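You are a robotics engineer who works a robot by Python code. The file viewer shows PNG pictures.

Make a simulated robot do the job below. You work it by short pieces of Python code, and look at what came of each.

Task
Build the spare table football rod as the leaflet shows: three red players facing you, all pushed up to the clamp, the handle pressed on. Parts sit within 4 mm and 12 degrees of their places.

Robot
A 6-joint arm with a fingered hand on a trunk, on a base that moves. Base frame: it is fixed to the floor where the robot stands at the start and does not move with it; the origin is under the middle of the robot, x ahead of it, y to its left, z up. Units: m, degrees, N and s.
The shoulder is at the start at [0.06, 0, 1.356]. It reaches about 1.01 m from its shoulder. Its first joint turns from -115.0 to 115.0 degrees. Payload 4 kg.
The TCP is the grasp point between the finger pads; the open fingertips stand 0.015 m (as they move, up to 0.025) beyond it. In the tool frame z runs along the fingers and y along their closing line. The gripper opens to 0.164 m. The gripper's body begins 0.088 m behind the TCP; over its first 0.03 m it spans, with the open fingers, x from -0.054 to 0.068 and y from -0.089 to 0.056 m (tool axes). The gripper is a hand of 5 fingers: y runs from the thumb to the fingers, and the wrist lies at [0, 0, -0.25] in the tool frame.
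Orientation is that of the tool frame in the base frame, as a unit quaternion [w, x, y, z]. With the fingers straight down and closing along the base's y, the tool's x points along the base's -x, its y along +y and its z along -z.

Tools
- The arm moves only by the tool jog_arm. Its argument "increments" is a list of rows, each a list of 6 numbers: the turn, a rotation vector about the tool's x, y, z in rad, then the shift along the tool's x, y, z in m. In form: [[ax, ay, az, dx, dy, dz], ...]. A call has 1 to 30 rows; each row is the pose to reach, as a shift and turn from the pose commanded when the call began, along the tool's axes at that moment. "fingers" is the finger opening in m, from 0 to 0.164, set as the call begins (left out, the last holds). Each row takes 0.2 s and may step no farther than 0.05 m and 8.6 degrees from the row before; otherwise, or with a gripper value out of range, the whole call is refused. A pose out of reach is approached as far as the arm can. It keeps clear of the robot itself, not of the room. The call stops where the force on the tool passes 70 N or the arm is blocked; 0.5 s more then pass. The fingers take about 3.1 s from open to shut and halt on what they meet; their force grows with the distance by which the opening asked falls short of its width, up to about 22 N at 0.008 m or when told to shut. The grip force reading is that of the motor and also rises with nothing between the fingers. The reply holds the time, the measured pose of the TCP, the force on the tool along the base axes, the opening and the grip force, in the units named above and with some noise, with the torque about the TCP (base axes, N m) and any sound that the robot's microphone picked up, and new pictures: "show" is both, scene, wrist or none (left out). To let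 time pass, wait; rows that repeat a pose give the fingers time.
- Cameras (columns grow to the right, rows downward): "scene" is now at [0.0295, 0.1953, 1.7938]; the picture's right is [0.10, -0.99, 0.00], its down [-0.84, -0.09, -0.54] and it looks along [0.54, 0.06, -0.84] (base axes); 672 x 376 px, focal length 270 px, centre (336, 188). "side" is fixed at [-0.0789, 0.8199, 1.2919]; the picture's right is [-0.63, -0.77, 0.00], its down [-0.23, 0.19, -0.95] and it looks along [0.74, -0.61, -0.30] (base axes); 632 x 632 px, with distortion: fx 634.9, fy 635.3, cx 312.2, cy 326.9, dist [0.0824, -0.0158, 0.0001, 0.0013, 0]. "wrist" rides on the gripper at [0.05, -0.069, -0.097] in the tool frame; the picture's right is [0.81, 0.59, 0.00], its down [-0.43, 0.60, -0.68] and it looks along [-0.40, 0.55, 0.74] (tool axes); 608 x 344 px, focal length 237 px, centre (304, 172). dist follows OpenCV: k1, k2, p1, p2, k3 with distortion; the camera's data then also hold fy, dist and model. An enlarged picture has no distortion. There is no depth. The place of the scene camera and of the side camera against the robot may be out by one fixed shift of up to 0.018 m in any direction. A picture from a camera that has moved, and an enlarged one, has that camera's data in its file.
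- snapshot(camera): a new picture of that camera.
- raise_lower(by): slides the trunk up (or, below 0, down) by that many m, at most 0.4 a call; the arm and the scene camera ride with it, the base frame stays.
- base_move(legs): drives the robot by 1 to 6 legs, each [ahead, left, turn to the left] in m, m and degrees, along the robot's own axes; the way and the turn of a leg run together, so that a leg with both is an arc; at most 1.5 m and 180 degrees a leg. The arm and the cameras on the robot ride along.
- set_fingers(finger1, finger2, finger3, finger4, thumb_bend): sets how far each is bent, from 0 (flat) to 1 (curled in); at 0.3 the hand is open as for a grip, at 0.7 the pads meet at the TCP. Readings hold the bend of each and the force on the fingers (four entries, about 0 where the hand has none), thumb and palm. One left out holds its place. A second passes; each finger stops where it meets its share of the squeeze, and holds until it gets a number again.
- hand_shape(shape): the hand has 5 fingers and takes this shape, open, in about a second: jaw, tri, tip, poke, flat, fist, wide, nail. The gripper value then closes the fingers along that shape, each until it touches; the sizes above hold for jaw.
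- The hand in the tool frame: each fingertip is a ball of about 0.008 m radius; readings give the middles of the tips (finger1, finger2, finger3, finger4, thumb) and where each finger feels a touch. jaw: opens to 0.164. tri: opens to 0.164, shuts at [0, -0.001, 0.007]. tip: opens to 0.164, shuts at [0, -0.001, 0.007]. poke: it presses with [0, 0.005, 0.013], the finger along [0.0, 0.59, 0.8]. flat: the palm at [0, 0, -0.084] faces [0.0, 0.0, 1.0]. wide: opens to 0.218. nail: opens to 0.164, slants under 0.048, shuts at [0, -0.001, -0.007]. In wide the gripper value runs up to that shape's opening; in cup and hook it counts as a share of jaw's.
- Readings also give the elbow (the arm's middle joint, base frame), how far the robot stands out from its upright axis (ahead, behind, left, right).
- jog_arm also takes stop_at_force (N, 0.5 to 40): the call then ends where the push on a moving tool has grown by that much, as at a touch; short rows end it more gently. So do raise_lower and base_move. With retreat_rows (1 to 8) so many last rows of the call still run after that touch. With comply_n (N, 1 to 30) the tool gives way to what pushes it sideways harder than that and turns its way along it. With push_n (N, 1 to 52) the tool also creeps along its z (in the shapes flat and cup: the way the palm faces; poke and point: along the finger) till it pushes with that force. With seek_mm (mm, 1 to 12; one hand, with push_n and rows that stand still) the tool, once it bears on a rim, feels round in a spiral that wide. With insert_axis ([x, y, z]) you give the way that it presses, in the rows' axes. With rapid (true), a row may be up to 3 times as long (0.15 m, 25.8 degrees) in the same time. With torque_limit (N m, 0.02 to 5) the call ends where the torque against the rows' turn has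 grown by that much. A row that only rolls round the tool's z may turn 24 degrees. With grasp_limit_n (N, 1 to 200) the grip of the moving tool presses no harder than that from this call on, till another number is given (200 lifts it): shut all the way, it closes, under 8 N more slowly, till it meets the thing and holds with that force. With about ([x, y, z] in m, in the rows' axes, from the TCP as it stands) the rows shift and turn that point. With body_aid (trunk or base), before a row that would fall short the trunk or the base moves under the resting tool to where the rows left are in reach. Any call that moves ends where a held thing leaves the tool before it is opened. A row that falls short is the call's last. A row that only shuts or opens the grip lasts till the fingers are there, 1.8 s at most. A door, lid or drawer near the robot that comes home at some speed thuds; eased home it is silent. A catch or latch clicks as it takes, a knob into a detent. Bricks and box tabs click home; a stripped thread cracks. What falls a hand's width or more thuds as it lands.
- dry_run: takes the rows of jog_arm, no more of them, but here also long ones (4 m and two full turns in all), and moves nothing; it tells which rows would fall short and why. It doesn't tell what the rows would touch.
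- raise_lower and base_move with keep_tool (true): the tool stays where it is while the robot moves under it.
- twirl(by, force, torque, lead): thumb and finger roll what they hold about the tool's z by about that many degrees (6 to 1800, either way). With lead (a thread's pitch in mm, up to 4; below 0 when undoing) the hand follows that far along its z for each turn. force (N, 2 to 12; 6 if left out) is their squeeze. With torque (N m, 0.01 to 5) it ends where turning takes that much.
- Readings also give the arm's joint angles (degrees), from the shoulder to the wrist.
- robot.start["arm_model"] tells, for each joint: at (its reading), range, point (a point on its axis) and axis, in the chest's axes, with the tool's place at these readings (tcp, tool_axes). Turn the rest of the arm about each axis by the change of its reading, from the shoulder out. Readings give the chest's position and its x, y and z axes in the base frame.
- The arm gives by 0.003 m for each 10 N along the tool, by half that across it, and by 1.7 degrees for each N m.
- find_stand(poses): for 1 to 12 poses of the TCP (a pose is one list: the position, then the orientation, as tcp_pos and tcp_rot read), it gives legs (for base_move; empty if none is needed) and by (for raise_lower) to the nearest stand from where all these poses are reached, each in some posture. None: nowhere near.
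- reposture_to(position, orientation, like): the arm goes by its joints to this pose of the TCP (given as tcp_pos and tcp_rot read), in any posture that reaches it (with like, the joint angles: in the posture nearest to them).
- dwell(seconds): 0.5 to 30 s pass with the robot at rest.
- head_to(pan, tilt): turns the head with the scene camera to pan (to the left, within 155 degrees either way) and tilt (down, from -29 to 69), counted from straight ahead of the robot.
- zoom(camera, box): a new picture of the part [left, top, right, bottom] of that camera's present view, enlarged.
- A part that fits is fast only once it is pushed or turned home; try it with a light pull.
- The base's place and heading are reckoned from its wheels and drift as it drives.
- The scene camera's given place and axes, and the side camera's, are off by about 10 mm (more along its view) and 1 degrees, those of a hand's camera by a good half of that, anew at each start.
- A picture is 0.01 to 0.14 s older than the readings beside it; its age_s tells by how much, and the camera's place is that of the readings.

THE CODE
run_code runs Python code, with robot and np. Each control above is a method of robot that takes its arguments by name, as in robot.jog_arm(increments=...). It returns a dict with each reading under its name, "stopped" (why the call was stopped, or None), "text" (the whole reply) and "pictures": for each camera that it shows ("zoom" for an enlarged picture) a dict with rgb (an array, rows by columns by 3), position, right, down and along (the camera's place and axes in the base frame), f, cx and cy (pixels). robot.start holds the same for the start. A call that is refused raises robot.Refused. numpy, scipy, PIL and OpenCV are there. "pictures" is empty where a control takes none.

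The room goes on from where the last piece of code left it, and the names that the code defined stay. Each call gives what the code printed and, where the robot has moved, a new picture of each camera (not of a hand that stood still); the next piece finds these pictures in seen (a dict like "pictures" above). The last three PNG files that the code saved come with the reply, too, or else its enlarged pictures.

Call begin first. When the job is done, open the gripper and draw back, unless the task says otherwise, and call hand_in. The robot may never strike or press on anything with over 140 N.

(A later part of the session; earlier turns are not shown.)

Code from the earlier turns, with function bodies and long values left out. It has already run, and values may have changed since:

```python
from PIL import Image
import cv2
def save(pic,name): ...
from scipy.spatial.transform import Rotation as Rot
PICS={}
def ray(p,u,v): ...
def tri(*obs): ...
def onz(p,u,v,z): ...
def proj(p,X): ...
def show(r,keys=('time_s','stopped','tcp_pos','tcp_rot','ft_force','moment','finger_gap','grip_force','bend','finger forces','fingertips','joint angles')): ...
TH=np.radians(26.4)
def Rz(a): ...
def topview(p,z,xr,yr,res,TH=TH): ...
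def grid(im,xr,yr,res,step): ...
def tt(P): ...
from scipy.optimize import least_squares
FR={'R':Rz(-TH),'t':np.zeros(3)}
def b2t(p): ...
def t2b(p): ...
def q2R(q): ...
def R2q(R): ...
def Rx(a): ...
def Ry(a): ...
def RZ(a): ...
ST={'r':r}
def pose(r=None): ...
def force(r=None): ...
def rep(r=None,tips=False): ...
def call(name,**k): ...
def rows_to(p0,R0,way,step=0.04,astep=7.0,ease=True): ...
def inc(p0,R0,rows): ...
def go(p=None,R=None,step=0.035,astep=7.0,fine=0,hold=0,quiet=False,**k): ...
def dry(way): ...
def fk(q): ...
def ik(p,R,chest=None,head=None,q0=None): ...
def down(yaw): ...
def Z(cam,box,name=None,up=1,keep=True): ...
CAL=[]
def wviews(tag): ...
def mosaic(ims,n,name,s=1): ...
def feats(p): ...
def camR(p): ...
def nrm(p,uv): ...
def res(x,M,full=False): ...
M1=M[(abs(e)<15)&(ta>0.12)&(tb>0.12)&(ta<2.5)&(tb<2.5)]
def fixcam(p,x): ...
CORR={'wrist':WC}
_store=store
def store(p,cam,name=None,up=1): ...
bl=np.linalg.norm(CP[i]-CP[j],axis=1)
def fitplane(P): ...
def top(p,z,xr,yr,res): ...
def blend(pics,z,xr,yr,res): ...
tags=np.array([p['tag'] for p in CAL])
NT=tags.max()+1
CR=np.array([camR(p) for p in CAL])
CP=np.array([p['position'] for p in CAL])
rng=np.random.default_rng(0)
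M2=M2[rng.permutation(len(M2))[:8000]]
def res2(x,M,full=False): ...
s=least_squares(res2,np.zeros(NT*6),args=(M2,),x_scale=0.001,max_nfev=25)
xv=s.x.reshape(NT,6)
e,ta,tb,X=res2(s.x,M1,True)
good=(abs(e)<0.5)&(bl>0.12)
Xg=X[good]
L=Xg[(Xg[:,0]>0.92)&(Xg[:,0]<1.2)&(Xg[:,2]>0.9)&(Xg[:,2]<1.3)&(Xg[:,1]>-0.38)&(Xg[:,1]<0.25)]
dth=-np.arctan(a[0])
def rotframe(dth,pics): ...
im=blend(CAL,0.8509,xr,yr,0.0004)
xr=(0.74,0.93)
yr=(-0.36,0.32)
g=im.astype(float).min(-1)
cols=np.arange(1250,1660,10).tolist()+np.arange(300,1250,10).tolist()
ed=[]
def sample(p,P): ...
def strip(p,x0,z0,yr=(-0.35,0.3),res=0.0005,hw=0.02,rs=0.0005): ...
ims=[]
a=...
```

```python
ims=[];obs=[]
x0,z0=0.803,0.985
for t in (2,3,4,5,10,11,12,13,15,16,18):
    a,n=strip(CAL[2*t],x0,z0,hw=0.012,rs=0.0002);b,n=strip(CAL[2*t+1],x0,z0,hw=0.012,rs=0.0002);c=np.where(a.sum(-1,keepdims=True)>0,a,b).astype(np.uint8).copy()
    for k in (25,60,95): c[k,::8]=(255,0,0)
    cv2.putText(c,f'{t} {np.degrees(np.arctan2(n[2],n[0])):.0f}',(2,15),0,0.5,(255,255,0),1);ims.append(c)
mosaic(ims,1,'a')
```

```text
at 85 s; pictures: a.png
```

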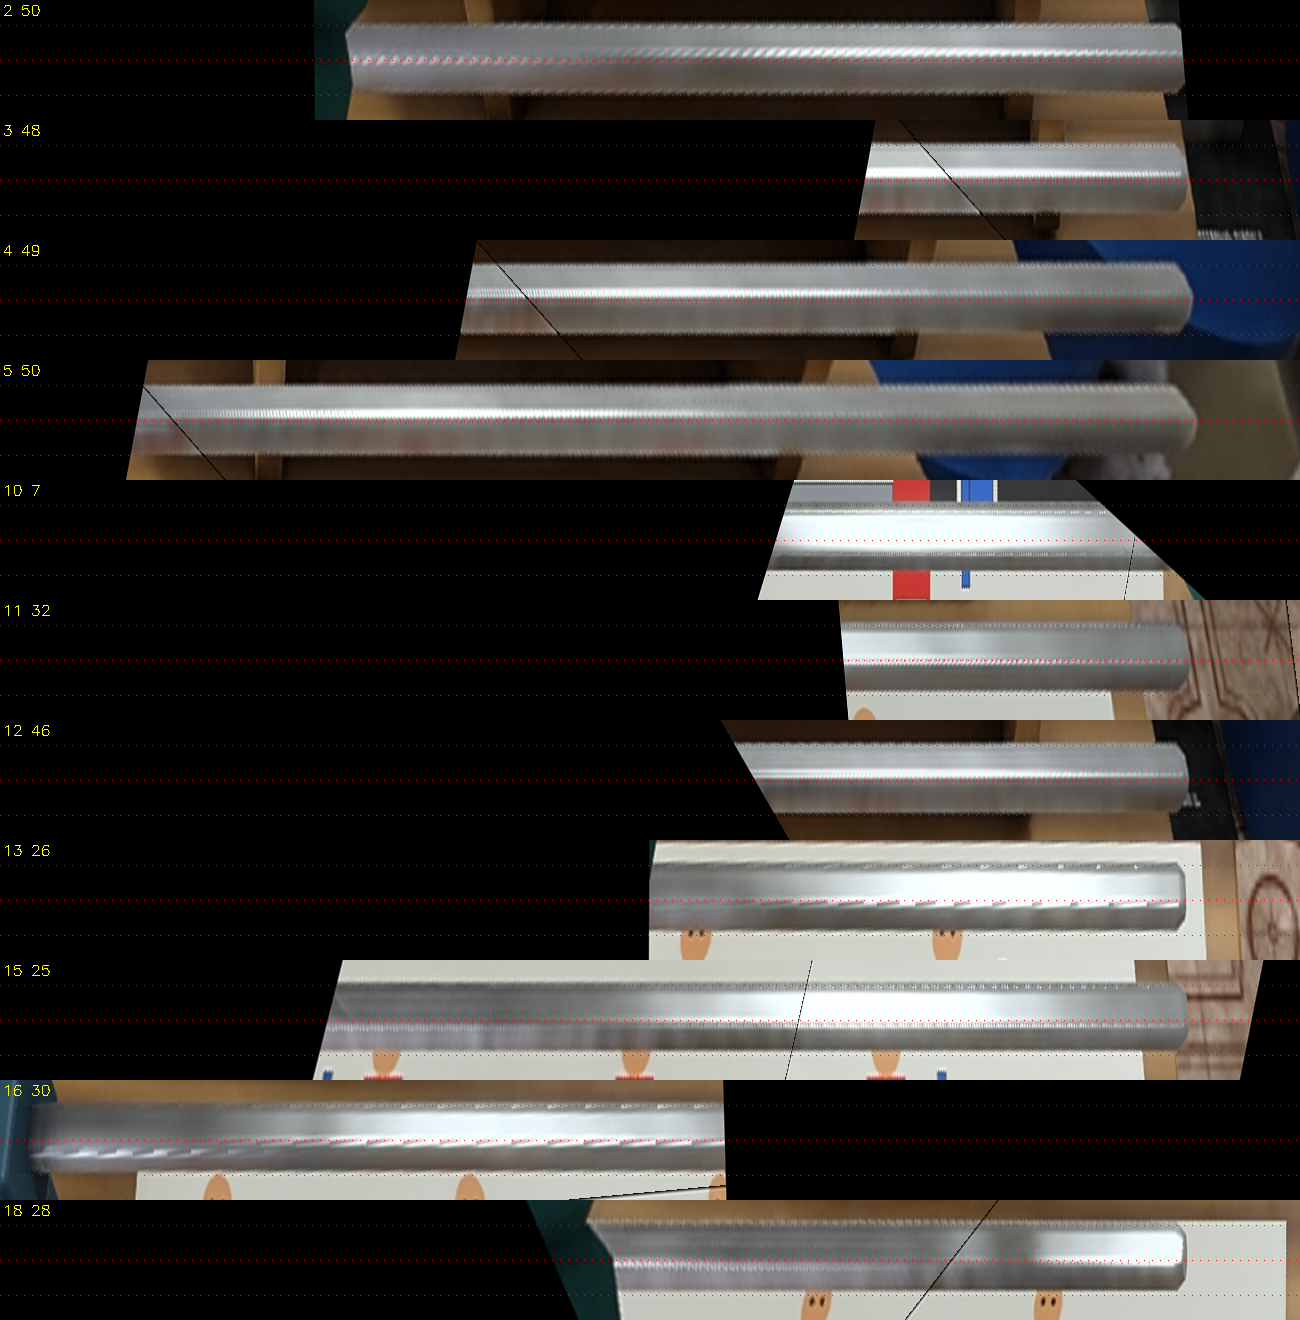

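```python
ROD=np.array([0.8038,-0.2923,0.9849])
xr=(0.51,0.71);yr=(-0.36,0.30)
a=grid(blend(CAL,0.871,xr,yr,0.0004),xr,yr,0.0004,0.05);b=grid(blend(CAL,0.880,xr,yr,0.0004),xr,yr,0.0004,0.05);c=grid(blend(CAL,0.891,xr,yr,0.0004),xr,yr,0.0004,0.05)
mosaic([a,b,c],1,'a')
```

```text
at 85 s; pictures: a.png
```

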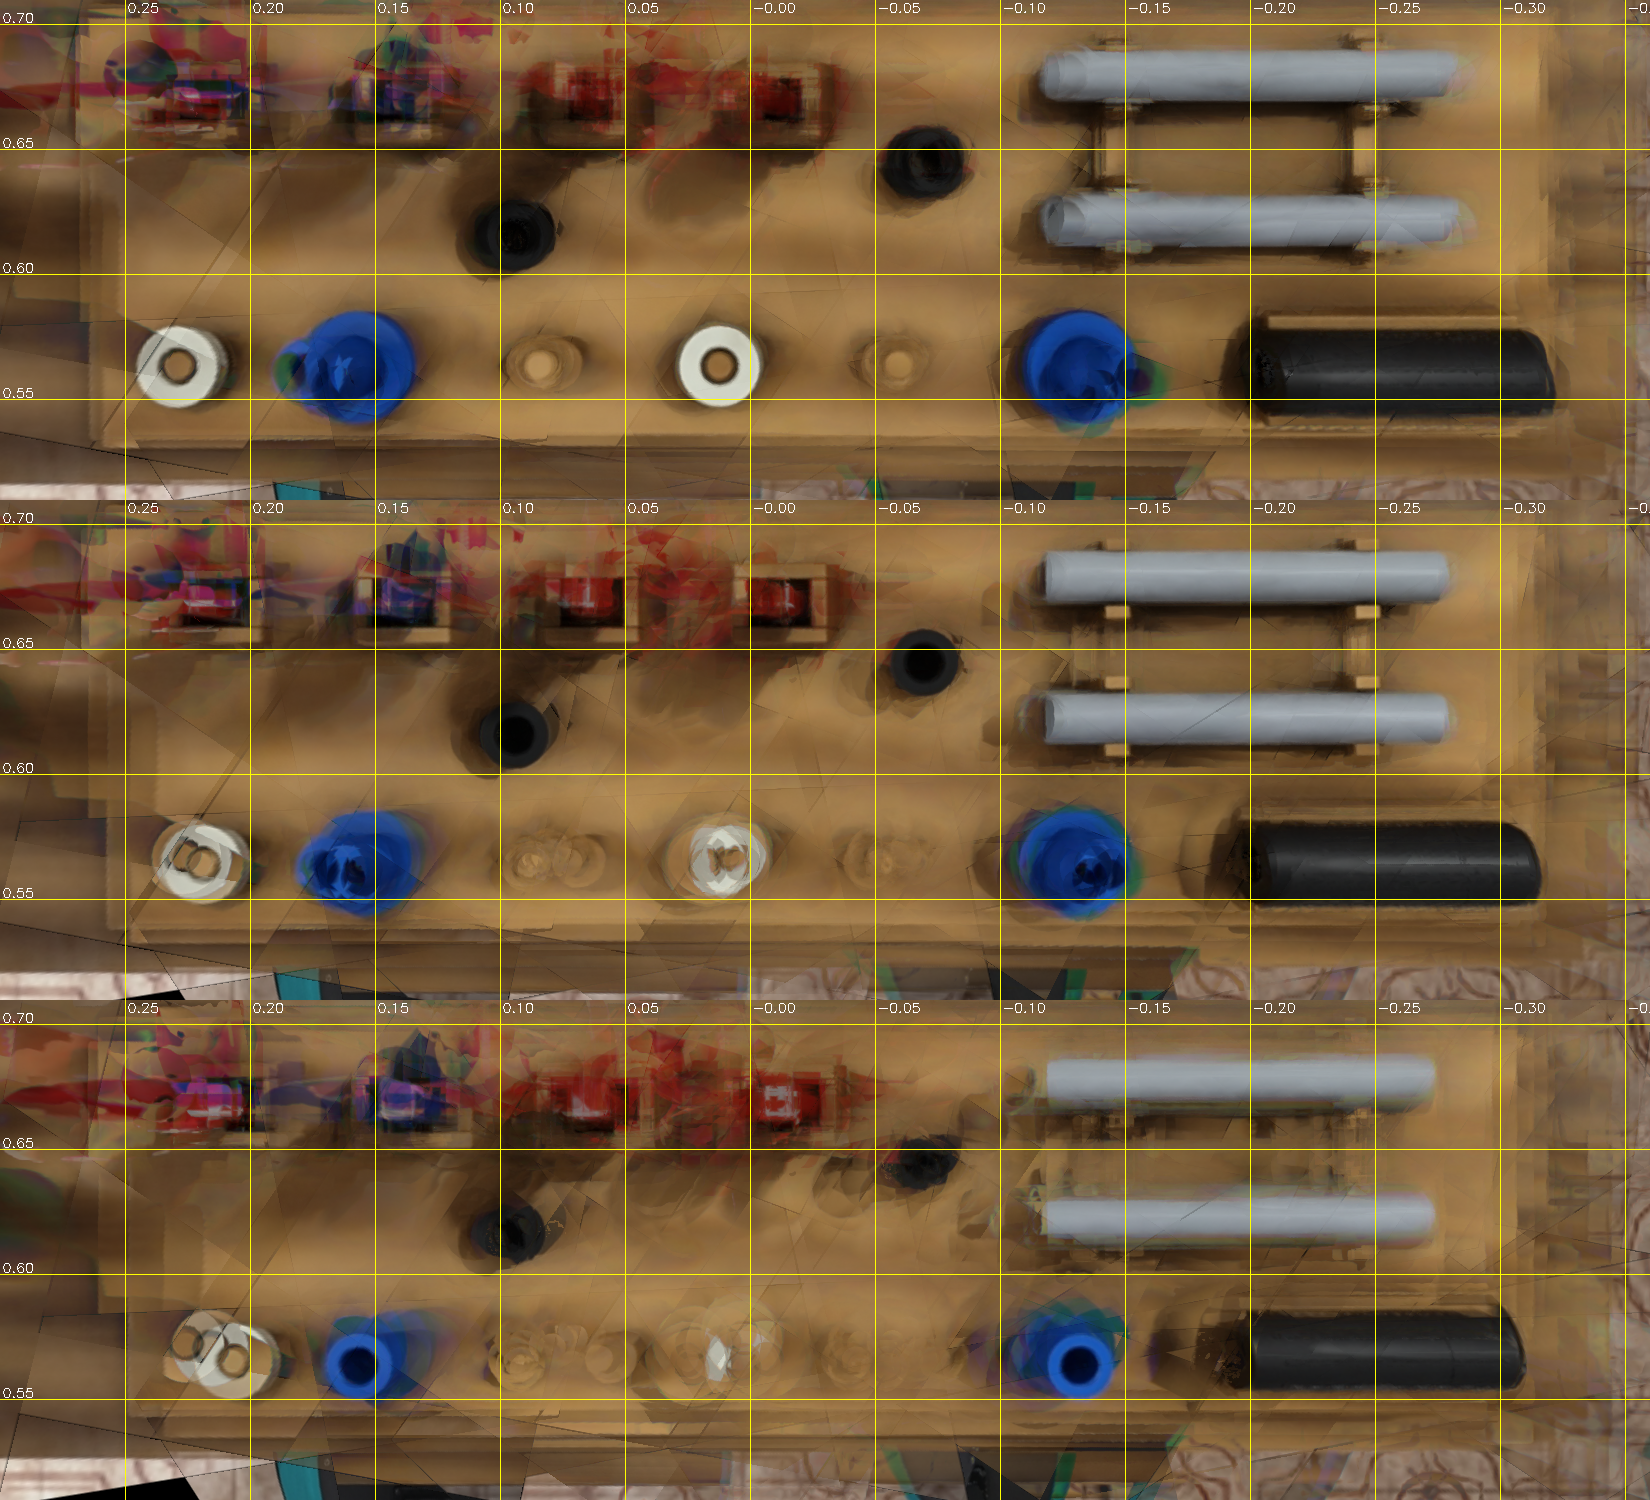

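```python
Qtot=FR['R']@Rz(TH)
Xn=Xg@Qtot.T
L=Xn[(Xn[:,0]>0.92)&(Xn[:,0]<1.2)&(Xn[:,2]>0.9)&(Xn[:,2]<1.3)&(Xn[:,1]>-0.38)&(Xn[:,1]<0.25)]
la=fitplane(L)[0];print(la)
RES=0.0005
def planegrid(o,eu,ev,nu,nv): 
    return o+(np.arange(nu)[None,:,None])*RES*eu+(np.arange(nv)[:,None,None])*RES*ev
lz=lambda x,y:la[0]+la[1]*(x-0.8)+la[2]*y
ev=-np.array([1,0,la[1]]);ev/=np.linalg.norm(ev);eu=-np.array([0,1,la[2]]);eu/=np.linalg.norm(eu)
PL={'leaf':dict(o=np.array([1.10,0.24,lz(1.10,0.24)]),eu=eu,ev=ev,nu=1060,nv=720),'paper':dict(o=np.array([0.91,0.32,0.8509]),eu=np.array([0,-1.,0]),ev=np.array([-1.,0,0]),nu=1320,nv=400)}
for k,P in PL.items():
    P['G']=planegrid(P['o'],P['eu'],P['ev'],P['nu'],P['nv'])
    A=np.array([sample(p,P['G']) for p in CAL]).astype(np.float32);A[(A.sum(-1)==0)]=np.nan
    if k=='leaf': A[(A[...,1]>A[...,0]*1.3)]=np.nan
    P['ref']=np.nan_to_num(np.nanmedian(A,0)).astype(np.uint8)
mosaic([PL['leaf']['ref'],PL['paper']['ref']],1,'a')
```

```text
[0.7221 1.7333 0.0015]
at 85 s; pictures: a.png
```

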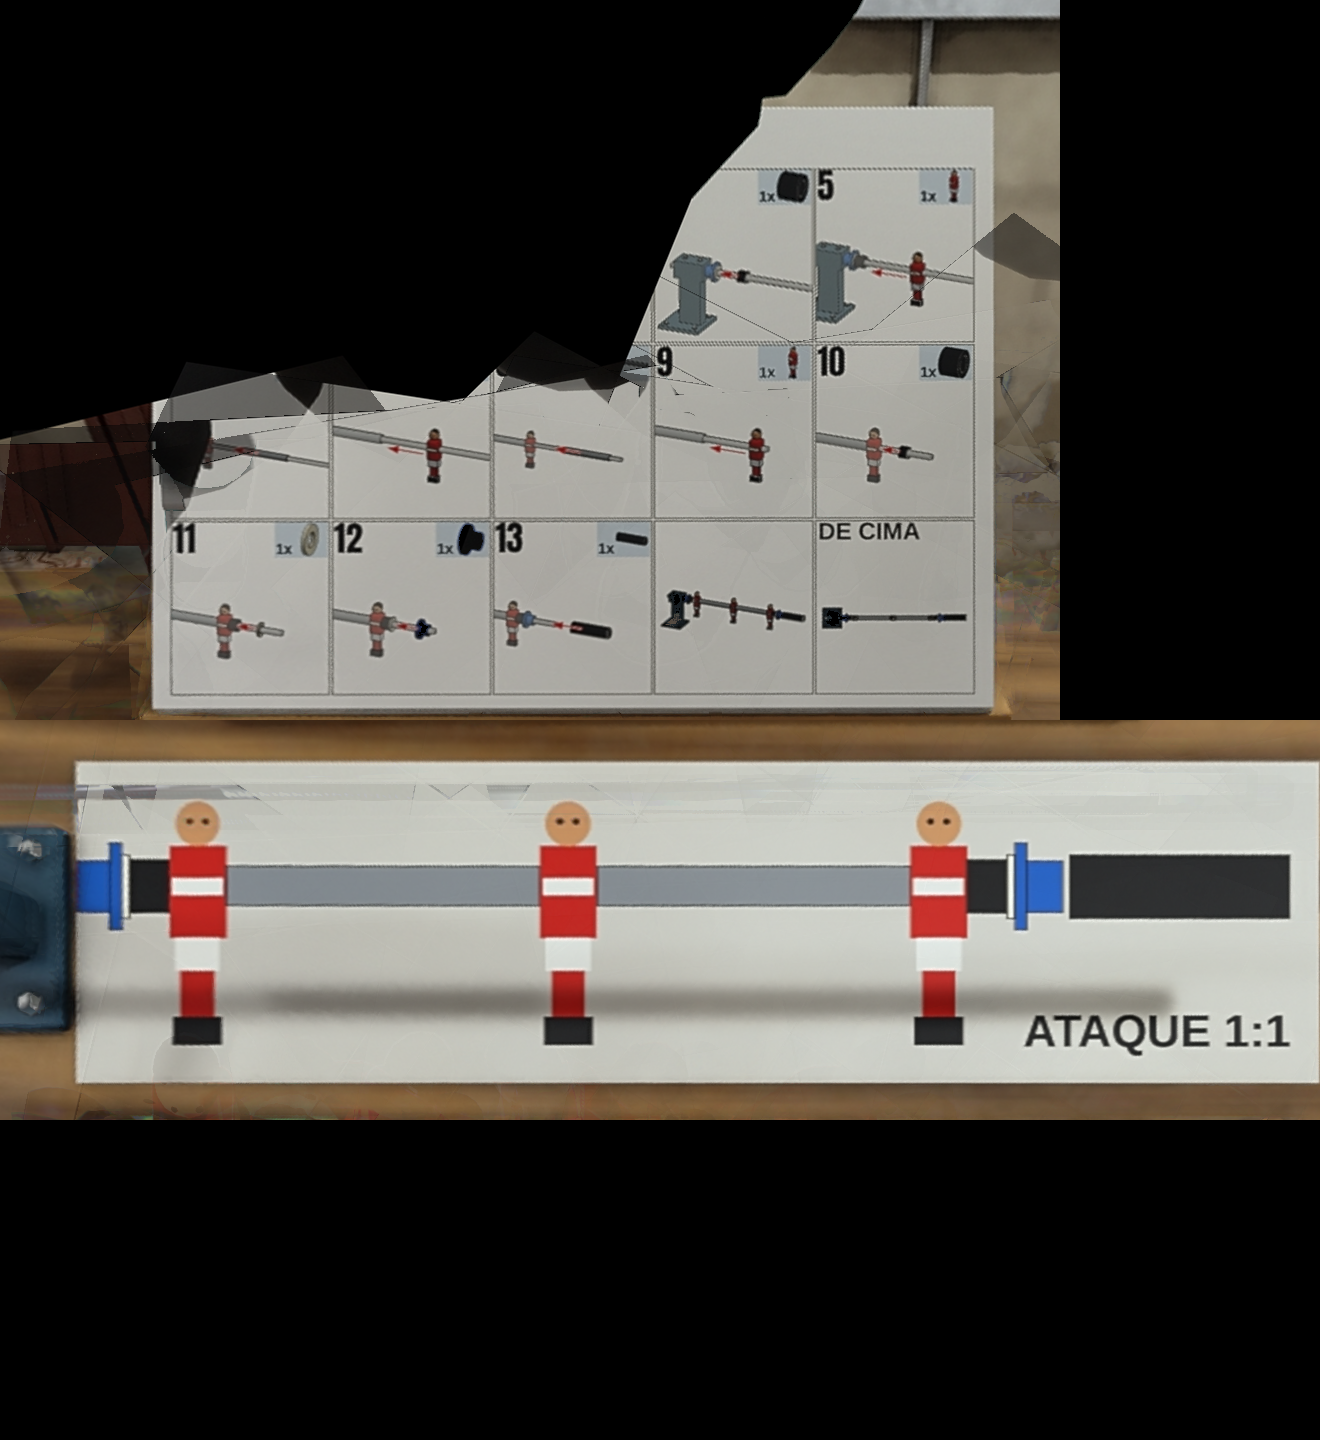

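```python
def gray(im): return cv2.GaussianBlur(cv2.cvtColor(im,cv2.COLOR_RGB2GRAY).astype(np.float32),(0,0),1.0)
def prep_plane(k):
    P=PL[k];g=gray(P['ref']);m=np.zeros(g.shape,np.uint8)
    if k=='leaf':
        m[425:700,260:985]=255;m[510:700,165:985]=255;m[160:700,700:985]=255
        if P.get('full'): m[112:700,165:985]=255
    else: m[75:340,100:1300]=255
    c=cv2.goodFeaturesToTrack(g,220,0.02,14,mask=m,blockSize=9).reshape(-1,2).astype(int);P['g']=g;P['c']=c
for k in PL: prep_plane(k);print(k,len(PL[k]['c']))
def corr(p,search=12,hw=20,thr=0.8,planes=('leaf','paper')):
    out=[]
    for k in planes:
        P=PL[k];im=sample(p,P['G']);ok=cv2.erode((im.sum(-1)>0).astype(np.uint8),np.ones((5,5)));g=gray(im)
        for u,v in P['c']:
            if min(u,v)<hw or u+hw>=P['nu'] or v+hw>=P['nv']: continue
            if not ok[v-hw:v+hw+1,u-hw:u+hw+1].all(): continue
            u0,v0=max(0,u-hw-search),max(0,v-hw-search)
            s=cv2.matchTemplate(g[v0:v+hw+search+1,u0:u+hw+search+1],P['g'][v-hw:v+hw+1,u-hw:u+hw+1],cv2.TM_CCOEFF_NORMED)
            j,i=np.unravel_index(np.argmax(s),s.shape)
            if s[j,i]<thr or i in(0,s.shape[1]-1) or j in(0,s.shape[0]-1): continue
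            H=np.array([[s[j,i+1]-2*s[j,i]+s[j,i-1],(s[j+1,i+1]+s[j-1,i-1]-s[j+1,i-1]-s[j-1,i+1])/4],[0,s[j+1,i]-2*s[j,i]+s[j-1,i]]]);H[1,0]=H[0,1]
            if np.linalg.eigvalsh(-H)[0]<0.002: continue
            d=-np.linalg.solve(H,[(s[j,i+1]-s[j,i-1])/2,(s[j+1,i]-s[j-1,i])/2])
            Xs=P['o']+RES*((u0+i+hw+d[0])*P['eu']+(v0+j+hw+d[1])*P['ev'])
            dc=camR(p).T@(Xs-p['position'])
            out.append(np.r_[P['G'][v,u],dc[:2]/dc[2],k=='leaf'])
    return np.array(out).reshape(-1,6)
def moved(p,x):   # camera-frame correction
    q=dict(p);q.pop('fixed',None);return fixcam(q,x)
def pnp(pics,searches=(50,10,6),prior=(0.05,0.05),planes=('leaf','paper')):
    x=np.zeros(6)
    for se in searches:
        C=[corr(moved(p,x),se,planes=planes) for p in pics]
        def f(x):
            o=[]
            for p,c in zip(pics,C):
                q=moved(p,x);d=(c[:,:3]-q['position'])@camR(q);o.append(((d[:,:2]-c[:,3:5]*d[:,2:3])*1000).ravel())
            return np.r_[np.concatenate(o),x[:3]/prior[0]*0.2,x[3:]/prior[1]*0.2]
        for sc in (3,0.4): x=least_squares(f,x,loss='cauchy',f_scale=sc,x_scale=0.01).x
    e=f(x)[:-6];print('n',len(e)//2,'leaf',int(sum(c[:,5].sum() for c in C)),'med mm',np.median(abs(e)).round(3),'rot',np.degrees(x[:3]).round(2),'t',(x[3:]*1000).round(1))
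    return x
def ZX(cam,X,half,name=None,up=1):
    p=store(robot.snapshot(camera=cam)['pictures'][cam],cam);u,v=proj(p,X);H,W=p['rgb'].shape[:2]
    if 'dist' in p:
        xn=(u-p['cx'])/p['f'];yn=(v-p['cy'])/p['f'];r2=xn*xn+yn*yn;k=1+p['dist'][0]*r2+p['dist'][1]*r2*r2;u=p['cx']+p['f']*xn*k;v=p['cy']+p['f']*yn*k
    hw=max(half*p['f']/abs((np.array(X)-p['position'])@p['along'])*W/H,W/12);hw=min(hw,W/2);hh=hw*H/W
    u=np.clip(u,hw,W-hw);v=np.clip(v,hh,H-hh)
    return Z(cam,[u-hw,v-hh,u+hw,v+hh],name,up)
SP=[(0.97,0.05,1.02),(0.97,-0.15,1.02),(0.81,0.15,0.85),(0.81,-0.02,0.85),(0.81,-0.22,0.85)]
sc=[ZX('scene',X,0.1) for X in SP];sd=[ZX('side',X,0.12) for X in SP]
xs=pnp(sc);xd=pnp(sd)
mosaic(sc,3,'a',0.8)
```

```text
leaf 169
paper 99
n 320 leaf 169 med mm 0.031 rot [ 0.17 -0.3   0.97] t [-9.2 15.4 22.9]
n 257 leaf 186 med mm 0.04 rot [ 0.45  0.64 -0.29] t [ -7.1  10.1 -16.4]
at 85 s; pictures: a.png
```

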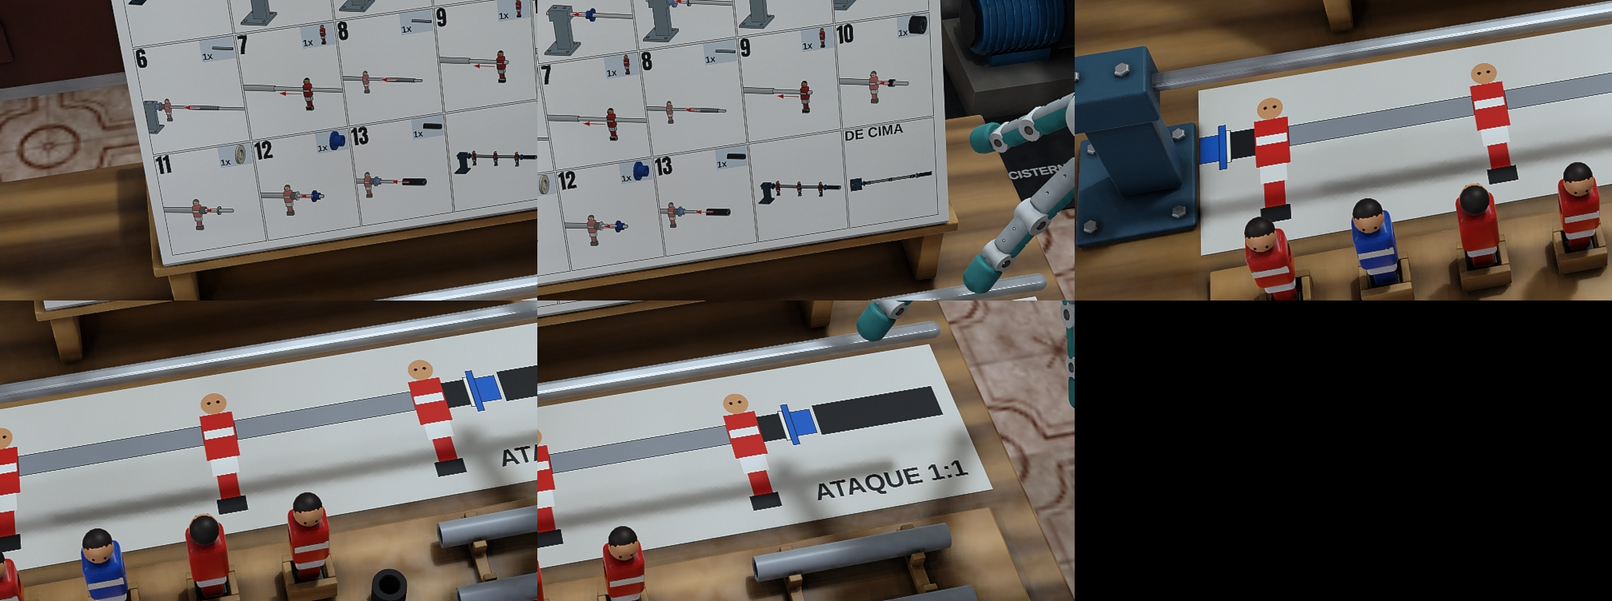

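```python
q=moved(sd[0],xd);SIDE={k:q[k].copy() for k in('position','right','down','along')}
def store(p,cam,name=None,up=1):
    p=_store(p,cam,name,up)
    if cam=='side': p.update({k:v.copy() for k,v in SIDE.items()}); p['fixed']=True
    elif cam in CORR: fixcam(p,CORR[cam])
    return p
# complete the leaflet reference from the scene pictures
call('head_to',pan=2,tilt=50);call('dwell',seconds=1)
SP2=SP+[(1.04,0.05,1.13),(1.04,-0.15,1.13)]
sc=[ZX('scene',X,0.1) for X in SP2];xs=pnp(sc)
A=np.array([sample(moved(p,xs),PL['leaf']['G']) for p in sc]).astype(np.float32);A[(A.sum(-1)==0)]=np.nan
A=np.nan_to_num(np.nanmedian(A,0)).astype(np.uint8);ref=PL['leaf']['ref'].copy()
ref[:425,:690]=A[:425,:690];ref[:515,:300]=A[:515,:300];ref[:170,:800]=A[:170,:800]
Image.fromarray(np.hstack([A,ref])).save('b.png')
CORR['scene']=xs
call('hand_shape',shape='jaw')
go((0.58,0.10,1.12),down(-90))
for b in (0.0,0.15,0.4,0.5,0.6,0.7,0.8,0.9,1.0):
    r=call('set_fingers',finger4=b); r=call('dwell',seconds=0.6); t=np.array(r['fingertips'][3]); print(b,r['bend'],round(float(-t[:2]@[np.cos(np.radians(18)),np.sin(np.radians(18))]),4),t[2])
r=call('set_fingers',finger3=0.6,thumb_bend=0.6,finger1=0.2,finger2=0.2);r=call('dwell',seconds=1);rep(tips=True)
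a=ZX('side',pose()[0]+[0,0,0.04],0.12);b=ZX('scene',pose()[0]+[0,0,0.04],0.12)
mosaic([a,b],2,'a')
```

```text
n 427 leaf 282 med mm 0.029 rot [ 0.14 -0.29  0.97] t [-10.8  13.3  23.8]
t=91.7 p=[0.5802 0.1006 1.1193] z=[ 0.006  0.002 -1.   ] y=[ 1.    -0.     0.006] F=[-0.6  0.5 -0.3] M=[-0.01 -0.02 -0.01] gap=0.1638 grip=0.0 q=[-28.5, 16.7, 0.0, 128.7, 0.0, 34.0, 30.2]
  joints allow a turn about the tool's z of: [140.0, -200.0]
0.0 [0.29, 0.3, 0.3, 0.09, 0.15] 0.1153 -0.0106
0.15 [0.29, 0.3, 0.3, 0.15, 0.19] 0.1088 -0.0043
0.4 [0.29, 0.3, 0.3, 0.37, 0.3] 0.0758 0.0082
0.5 [0.29, 0.3, 0.3, 0.5, 0.31] 0.0485 0.0064
0.6 [0.29, 0.3, 0.3, 0.6, 0.31] 0.0283 0.0072
0.7 [0.29, 0.3, 0.3, 0.7, 0.31] 0.0088 0.0078
0.8 [0.29, 0.3, 0.3, 0.8, 0.32] -0.008 -0.0085
0.9 [0.29, 0.3, 0.3, 0.9, 0.32] -0.0181 -0.027
1.0 [0.29, 0.3, 0.3, 1.0, 0.32] -0.0217 -0.0472
t=109.3 p=[0.5801 0.1006 1.1193] z=[ 0.006  0.002 -1.   ] y=[ 1.    -0.     0.006] F=[ 0.4  0.6 -0.6] M=[0.   0.01 0.03] gap=0.0823 grip=0.0 q=[-28.5, 16.7, 0.0, 128.7, -0.1, 34.0, 30.2]
  bend=[0.21, 0.2, 0.6, 1.0, 0.59] ff=[0.0, 0.0, 0.0, 0.0, 0.0, 0.0] tips=[[0.0976, -0.0318, -0.0002], [0.0606, 0.0829, -0.0004], [-0.0168, 0.0235, 0.0061], [0.0205, 0.0072, -0.0472], [0.0006, -0.0292, 0.0062]]
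  mean force: [0.16, -0.06, -0.17]
at 109 s; pictures: scene, wrist, side, a.png
```

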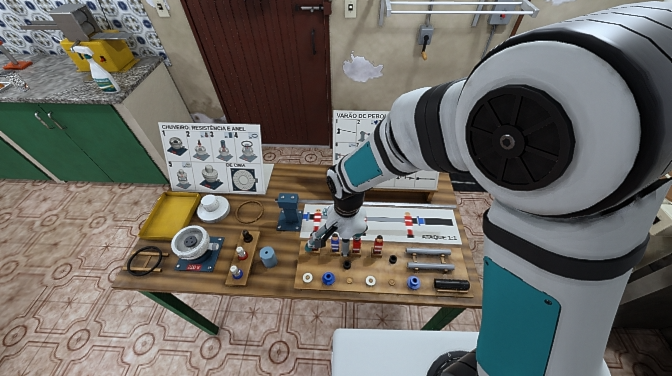

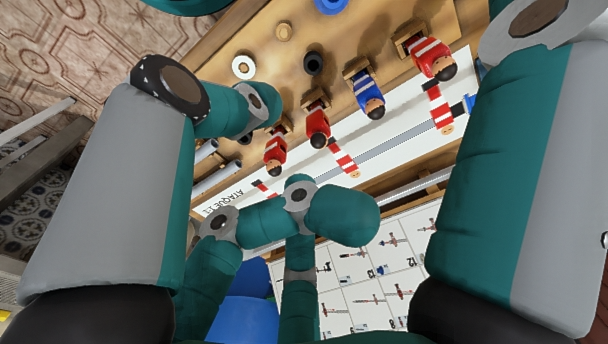

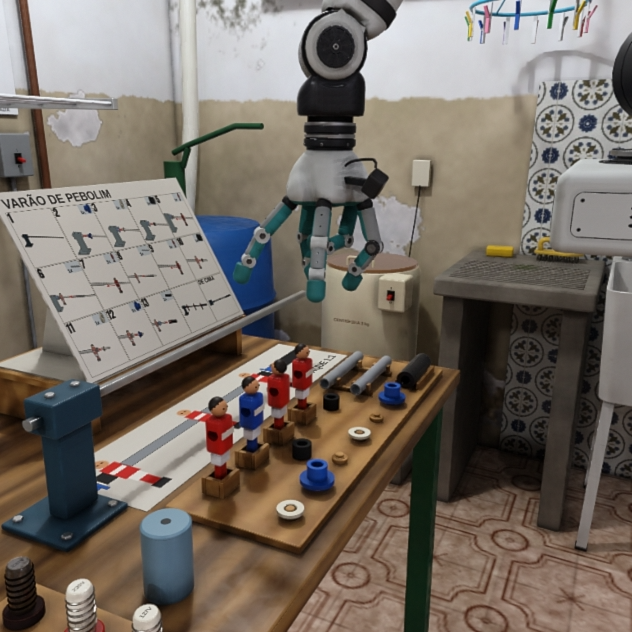

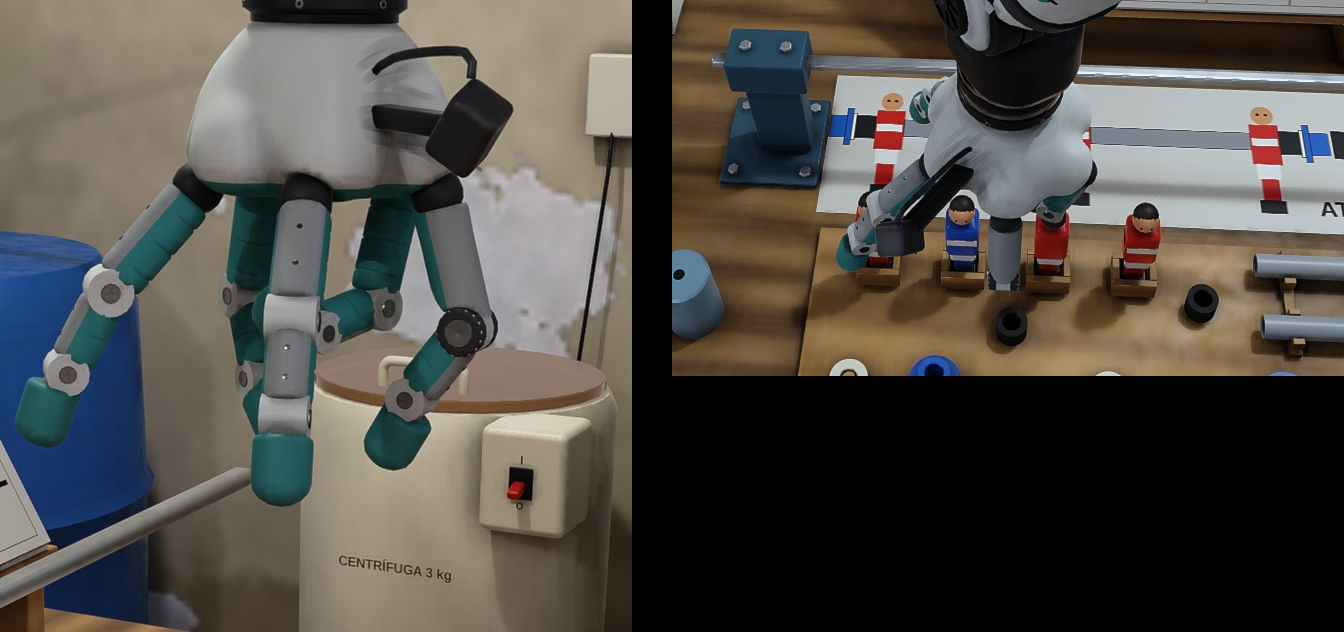

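```python
PL['leaf']['ref']=ref;PL['leaf']['full']=True;prep_plane('leaf')
c18,s18=np.cos(np.radians(18)),np.sin(np.radians(18))
def Rzw(z,w,az):
    # tool rotation from tool z and the table direction w of the tool azimuth az
    z=np.array(z,float);z/=np.linalg.norm(z);w=np.array(w,float);w-=z*(w@z);w/=np.linalg.norm(w)
    return np.stack([w,np.cross(z,w),z],1)@RZ(-az)
th=np.radians(55)
Rp=Rzw([0,np.sin(th),-np.cos(th)],[0,np.cos(th),np.sin(th)],18)
PC=np.array([-0.0068*c18,-0.0068*s18,0.0065])
B1=np.array([0.5635,0.1565,0.885])
Rt=Rx(-90)@Rp
for p,R in [(B1-Rp@PC+[0,0,0.1],Rp),(B1-Rp@PC,Rp),(np.array([0.62,-0.1,1.1]),Rx(-45)@Rp),(ROD+[0,-0.05,0],Rt),(ROD+[0,0.2,0],Rt)]: print(ik(p,R))
dry([(np.array([0.5635,0.15,1.08]),Rp),(B1-Rp@PC,Rp)])
```

```text
(array([  -7.1,   51.7,    0. ,  128.7,   99.2,   55.1, -108.8]), np.True_, 0.0)
(array([ -7.1,  69.1,   0. , 117.2, -76.8, -56.3,  64.2]), np.True_, 0.0)
(array([  7.9,  19.1,   0. , 130.4,  18.8,  32.8, -40.3]), np.True_, 0.0)
(array([ 11.4,  58.9,   0. ,  86.9, -56.1,  42.8,  17.8]), np.True_, 0.0)
(array([-13.2,  60.1,   0. ,  84.1, -42.9,  54.5,  28.4]), np.True_, 0.0)
every row is in reach
fingertips at the last pose, as now bent (base frame): [[0.374, 0.39, 0.963], [0.484, 0.44, 0.963], [0.473, 0.383, 0.884], [0.459, 0.348, 0.94], [0.423, 0.36, 0.885]]
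at 109 s; pictures: scene, wrist, side
```

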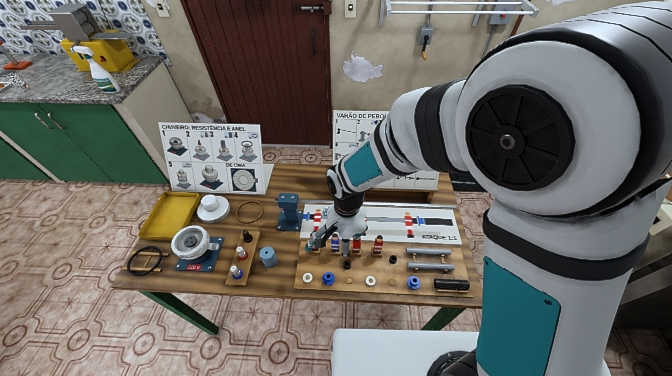

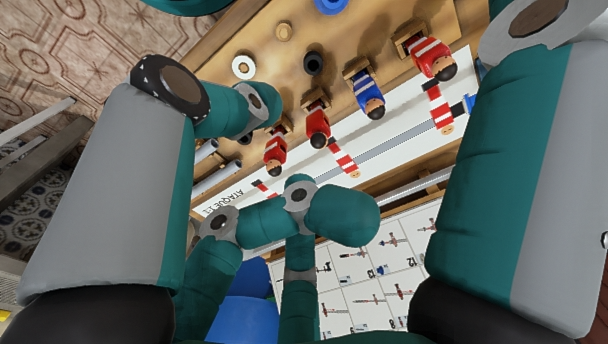

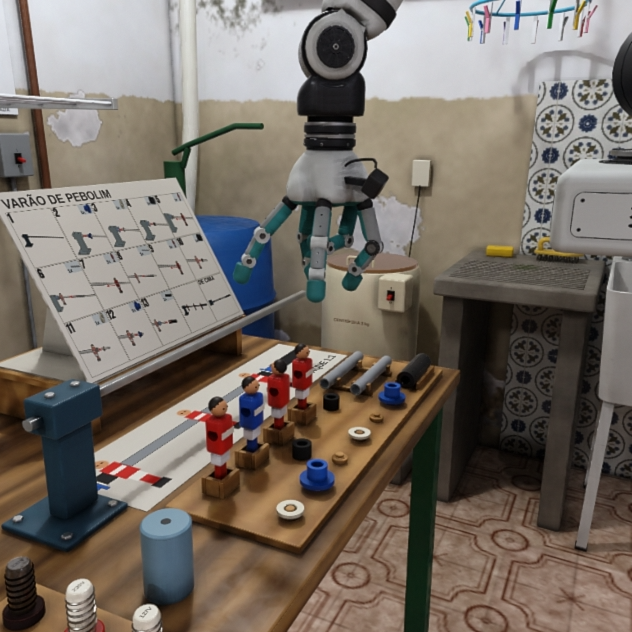

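```python
call('set_fingers',finger1=0.42,finger2=0.42,finger3=0.575,thumb_bend=0.575)
go((0.5635,0.15,1.10),Rp)
go(B1-Rp@PC+[0,0,0.04],Rp,step=0.02,fine=1)
call('dwell',seconds=0.5);rep(tips=True)
def tipsT(r=None):
    r=r or ST['r'];p,R=pose(r);return p+np.array(r['fingertips'])@R.T
def mark(p,pts,col=(255,0,0),rad=3):
    im=p['rgb'].copy()
    for X in np.atleast_2d(pts):
        u,v=proj(p,X)-0.5
        if abs(u)<5000 and abs(v)<5000: cv2.circle(im,(int(u*16),int(v*16)),int(rad*16),col,-1 if rad<=1 else 1,cv2.LINE_AA,4)
    q=dict(p);q['rgb']=im;return q
def circ(c,ax,r,n=36):
    ax=np.array(ax,float);ax/=np.linalg.norm(ax);a=np.cross(ax,[1,0,0] if abs(ax[0])<0.9 else [0,1,0]);a/=np.linalg.norm(a);b=np.cross(ax,a);t=np.linspace(0,2*np.pi,n,endpoint=False)
    return np.array(c)+r*(np.cos(t)[:,None]*a+np.sin(t)[:,None]*b)
print(tipsT())
ov=np.vstack([circ([0.5635,0.1565,0.892],[0,0,1],0.013),circ([0.5635,0.1565,0.874],[0,0,1],0.022)])
ps=[mark(mark(ZX(c,B1+[0,0,0.02],0.06),ov,rad=1),tipsT(),(255,255,0)) for c in('side','scene','wrist')]
mosaic(ps,3,'a')
```

```text
t=112.8 p=[0.5625 0.149  1.1015] z=[ 0.     0.817 -0.576] y=[0.953 0.175 0.248] F=[-0.9  0.4 -0.3] M=[ 0.01  0.03 -0.06] gap=0.0487 grip=0.0 q=[-6.4, 31.5, 0.0, 137.4, 90.3, 54.1, -94.3]
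  joints allow a turn about the tool's z of: [260.0, -70.0]
t=115.4 p=[0.5628 0.1547 0.934 ] z=[ 0.001  0.818 -0.575] y=[0.952 0.175 0.25 ] F=[-0.9 -1.   0.5] M=[-0.01 -0.    0.04] gap=0.0487 grip=0.1 q=[-7.2, 62.1, 0.0, 122.5, 102.2, 55.9, -113.8]
  joints allow a turn about the tool's z of: [280.0, -60.0]
t=115.9 p=[0.5626 0.1548 0.934 ] z=[ 0.001  0.818 -0.575] y=[0.952 0.175 0.25 ] F=[0.4 0.8 0.2] M=[-0.03  0.03 -0.05] gap=0.0487 grip=0.1 q=[-7.2, 62.1, 0.0, 122.5, 102.2, 55.8, -113.8]
  bend=[0.42, 0.42, 0.57, 1.0, 0.57] ff=[0.1, 0.0, 0.0, 0.0, 0.1, 0.0] tips=[[0.0617, -0.021, 0.0066], [0.0374, 0.0529, 0.0065], [-0.0198, 0.0284, 0.0063], [0.0205, 0.0072, -0.0472], [0.0004, -0.0355, 0.0062]]
  mean force: [0.45, -0.31, -0.26]
[[0.5238 0.1903 0.973 ]
 [0.6016 0.1899 0.9726]
 [0.5957 0.1541 0.9221]
 [0.5632 0.1287 0.9789]
 [0.5287 0.1539 0.9219]]
at 116 s; pictures: scene, wrist, side
```

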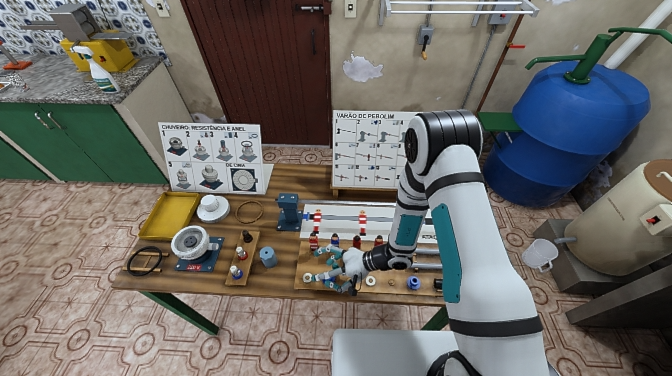

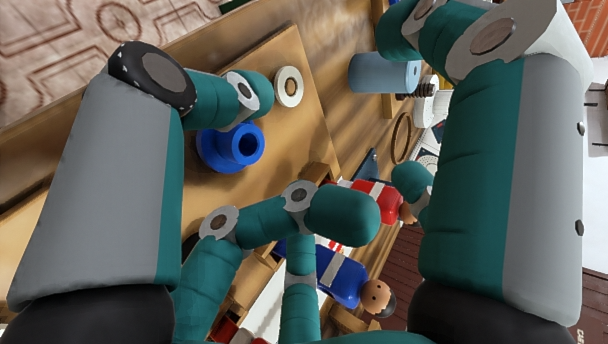

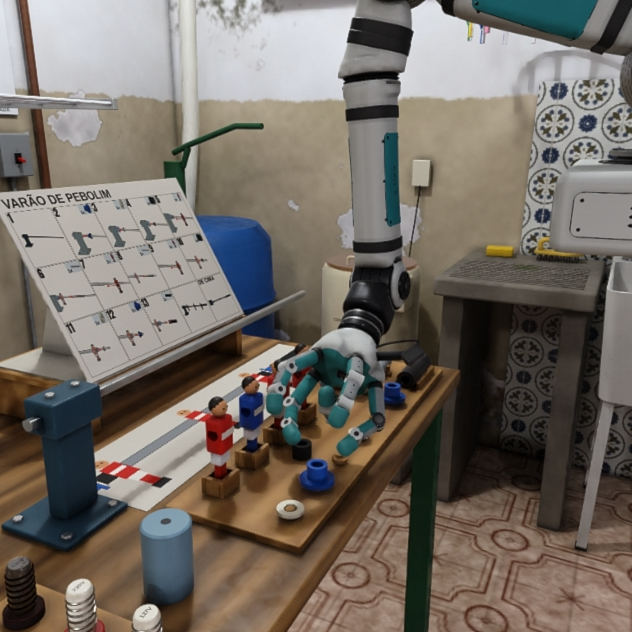

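View /workdir/runs/start0/a.png

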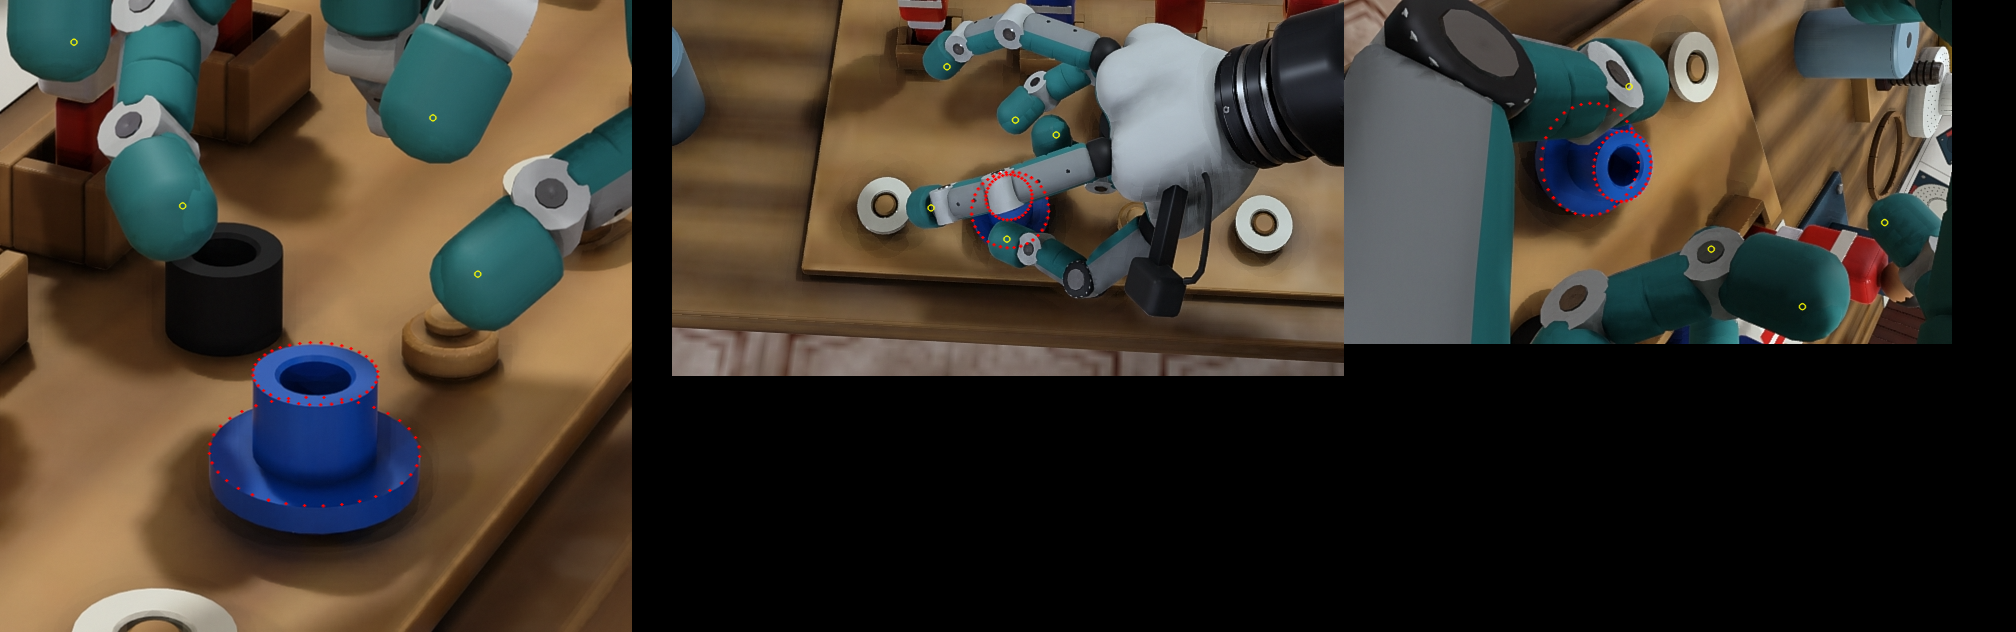

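```python
_mosaic=mosaic
def mosaic(ims,n,name,s=1):
    w=max(np.asarray(i['rgb'] if isinstance(i,dict) else i).shape[1] for i in ims)*n
    _mosaic(ims,n,name,min(s,1900/w))
def look(X,half=0.05,ov=None,name='a',cams=('side','scene','wrist'),tips=False,n=None):
    global LK
    LK={c:ZX(c,X,half) for c in cams};ps=[]
    for c in cams:
        p=LK[c]
        if ov is not None: p=mark(p,ov,rad=1)
        if tips: p=mark(p,tipsT(),(255,255,0))
        ps.append(p['rgb'])
    if len(ps)==3:
        right=np.vstack([np.pad(q,((0,0),(0,672-q.shape[1]),(0,0))) for q in ps[1:]]);left=np.pad(ps[0],((0,right.shape[0]-632),(0,0),(0,0)))
        im=Image.fromarray(np.hstack([left,right]));im.resize((int(im.width*1.4),int(im.height*1.4)),Image.LANCZOS).save(name+'.png')
    else: mosaic(ps,n or len(ps),name,1.4)
go(B1-Rp@PC+[0,0,0.0005],Rp,step=0.01,stop_at_force=4)
go(B1-Rp@PC+[0,0,0.0005],Rp,fine=1)
print(tipsT(),B1-Rp@PC)
look(B1,0.045,ov,tips=True)
```

```text
t=117.8 p=[0.5639 0.1549 0.8949] z=[-0.005  0.819 -0.574] y=[0.948 0.187 0.258] F=[ 0.7 -0.1  0.2] M=[ 0.01  0.02 -0.01] gap=0.0487 grip=0.0 q=[-7.1, 68.7, 0.0, 117.4, 102.8, 56.2, -116.0]
  joints allow a turn about the tool's z of: [280.0, -50.0]
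t=119.0 p=[0.5633 0.1546 0.8937] z=[-0.002  0.815 -0.58 ] y=[0.949 0.184 0.256] F=[0.2 0.5 0. ] M=[-0.03 -0.01  0.04] gap=0.0487 grip=0.1 q=[-7.3, 68.8, 0.0, 117.6, 103.4, 55.9, -116.3]
  joints allow a turn about the tool's z of: [280.0, -50.0]
[[0.5239 0.19   0.9322]
 [0.6017 0.1902 0.9324]
 [0.5965 0.154  0.882 ]
 [0.5637 0.1287 0.9388]
 [0.5294 0.1533 0.8813]] [0.5635 0.1551 0.8943]
at 119 s; pictures: scene, wrist, side, a.png
```

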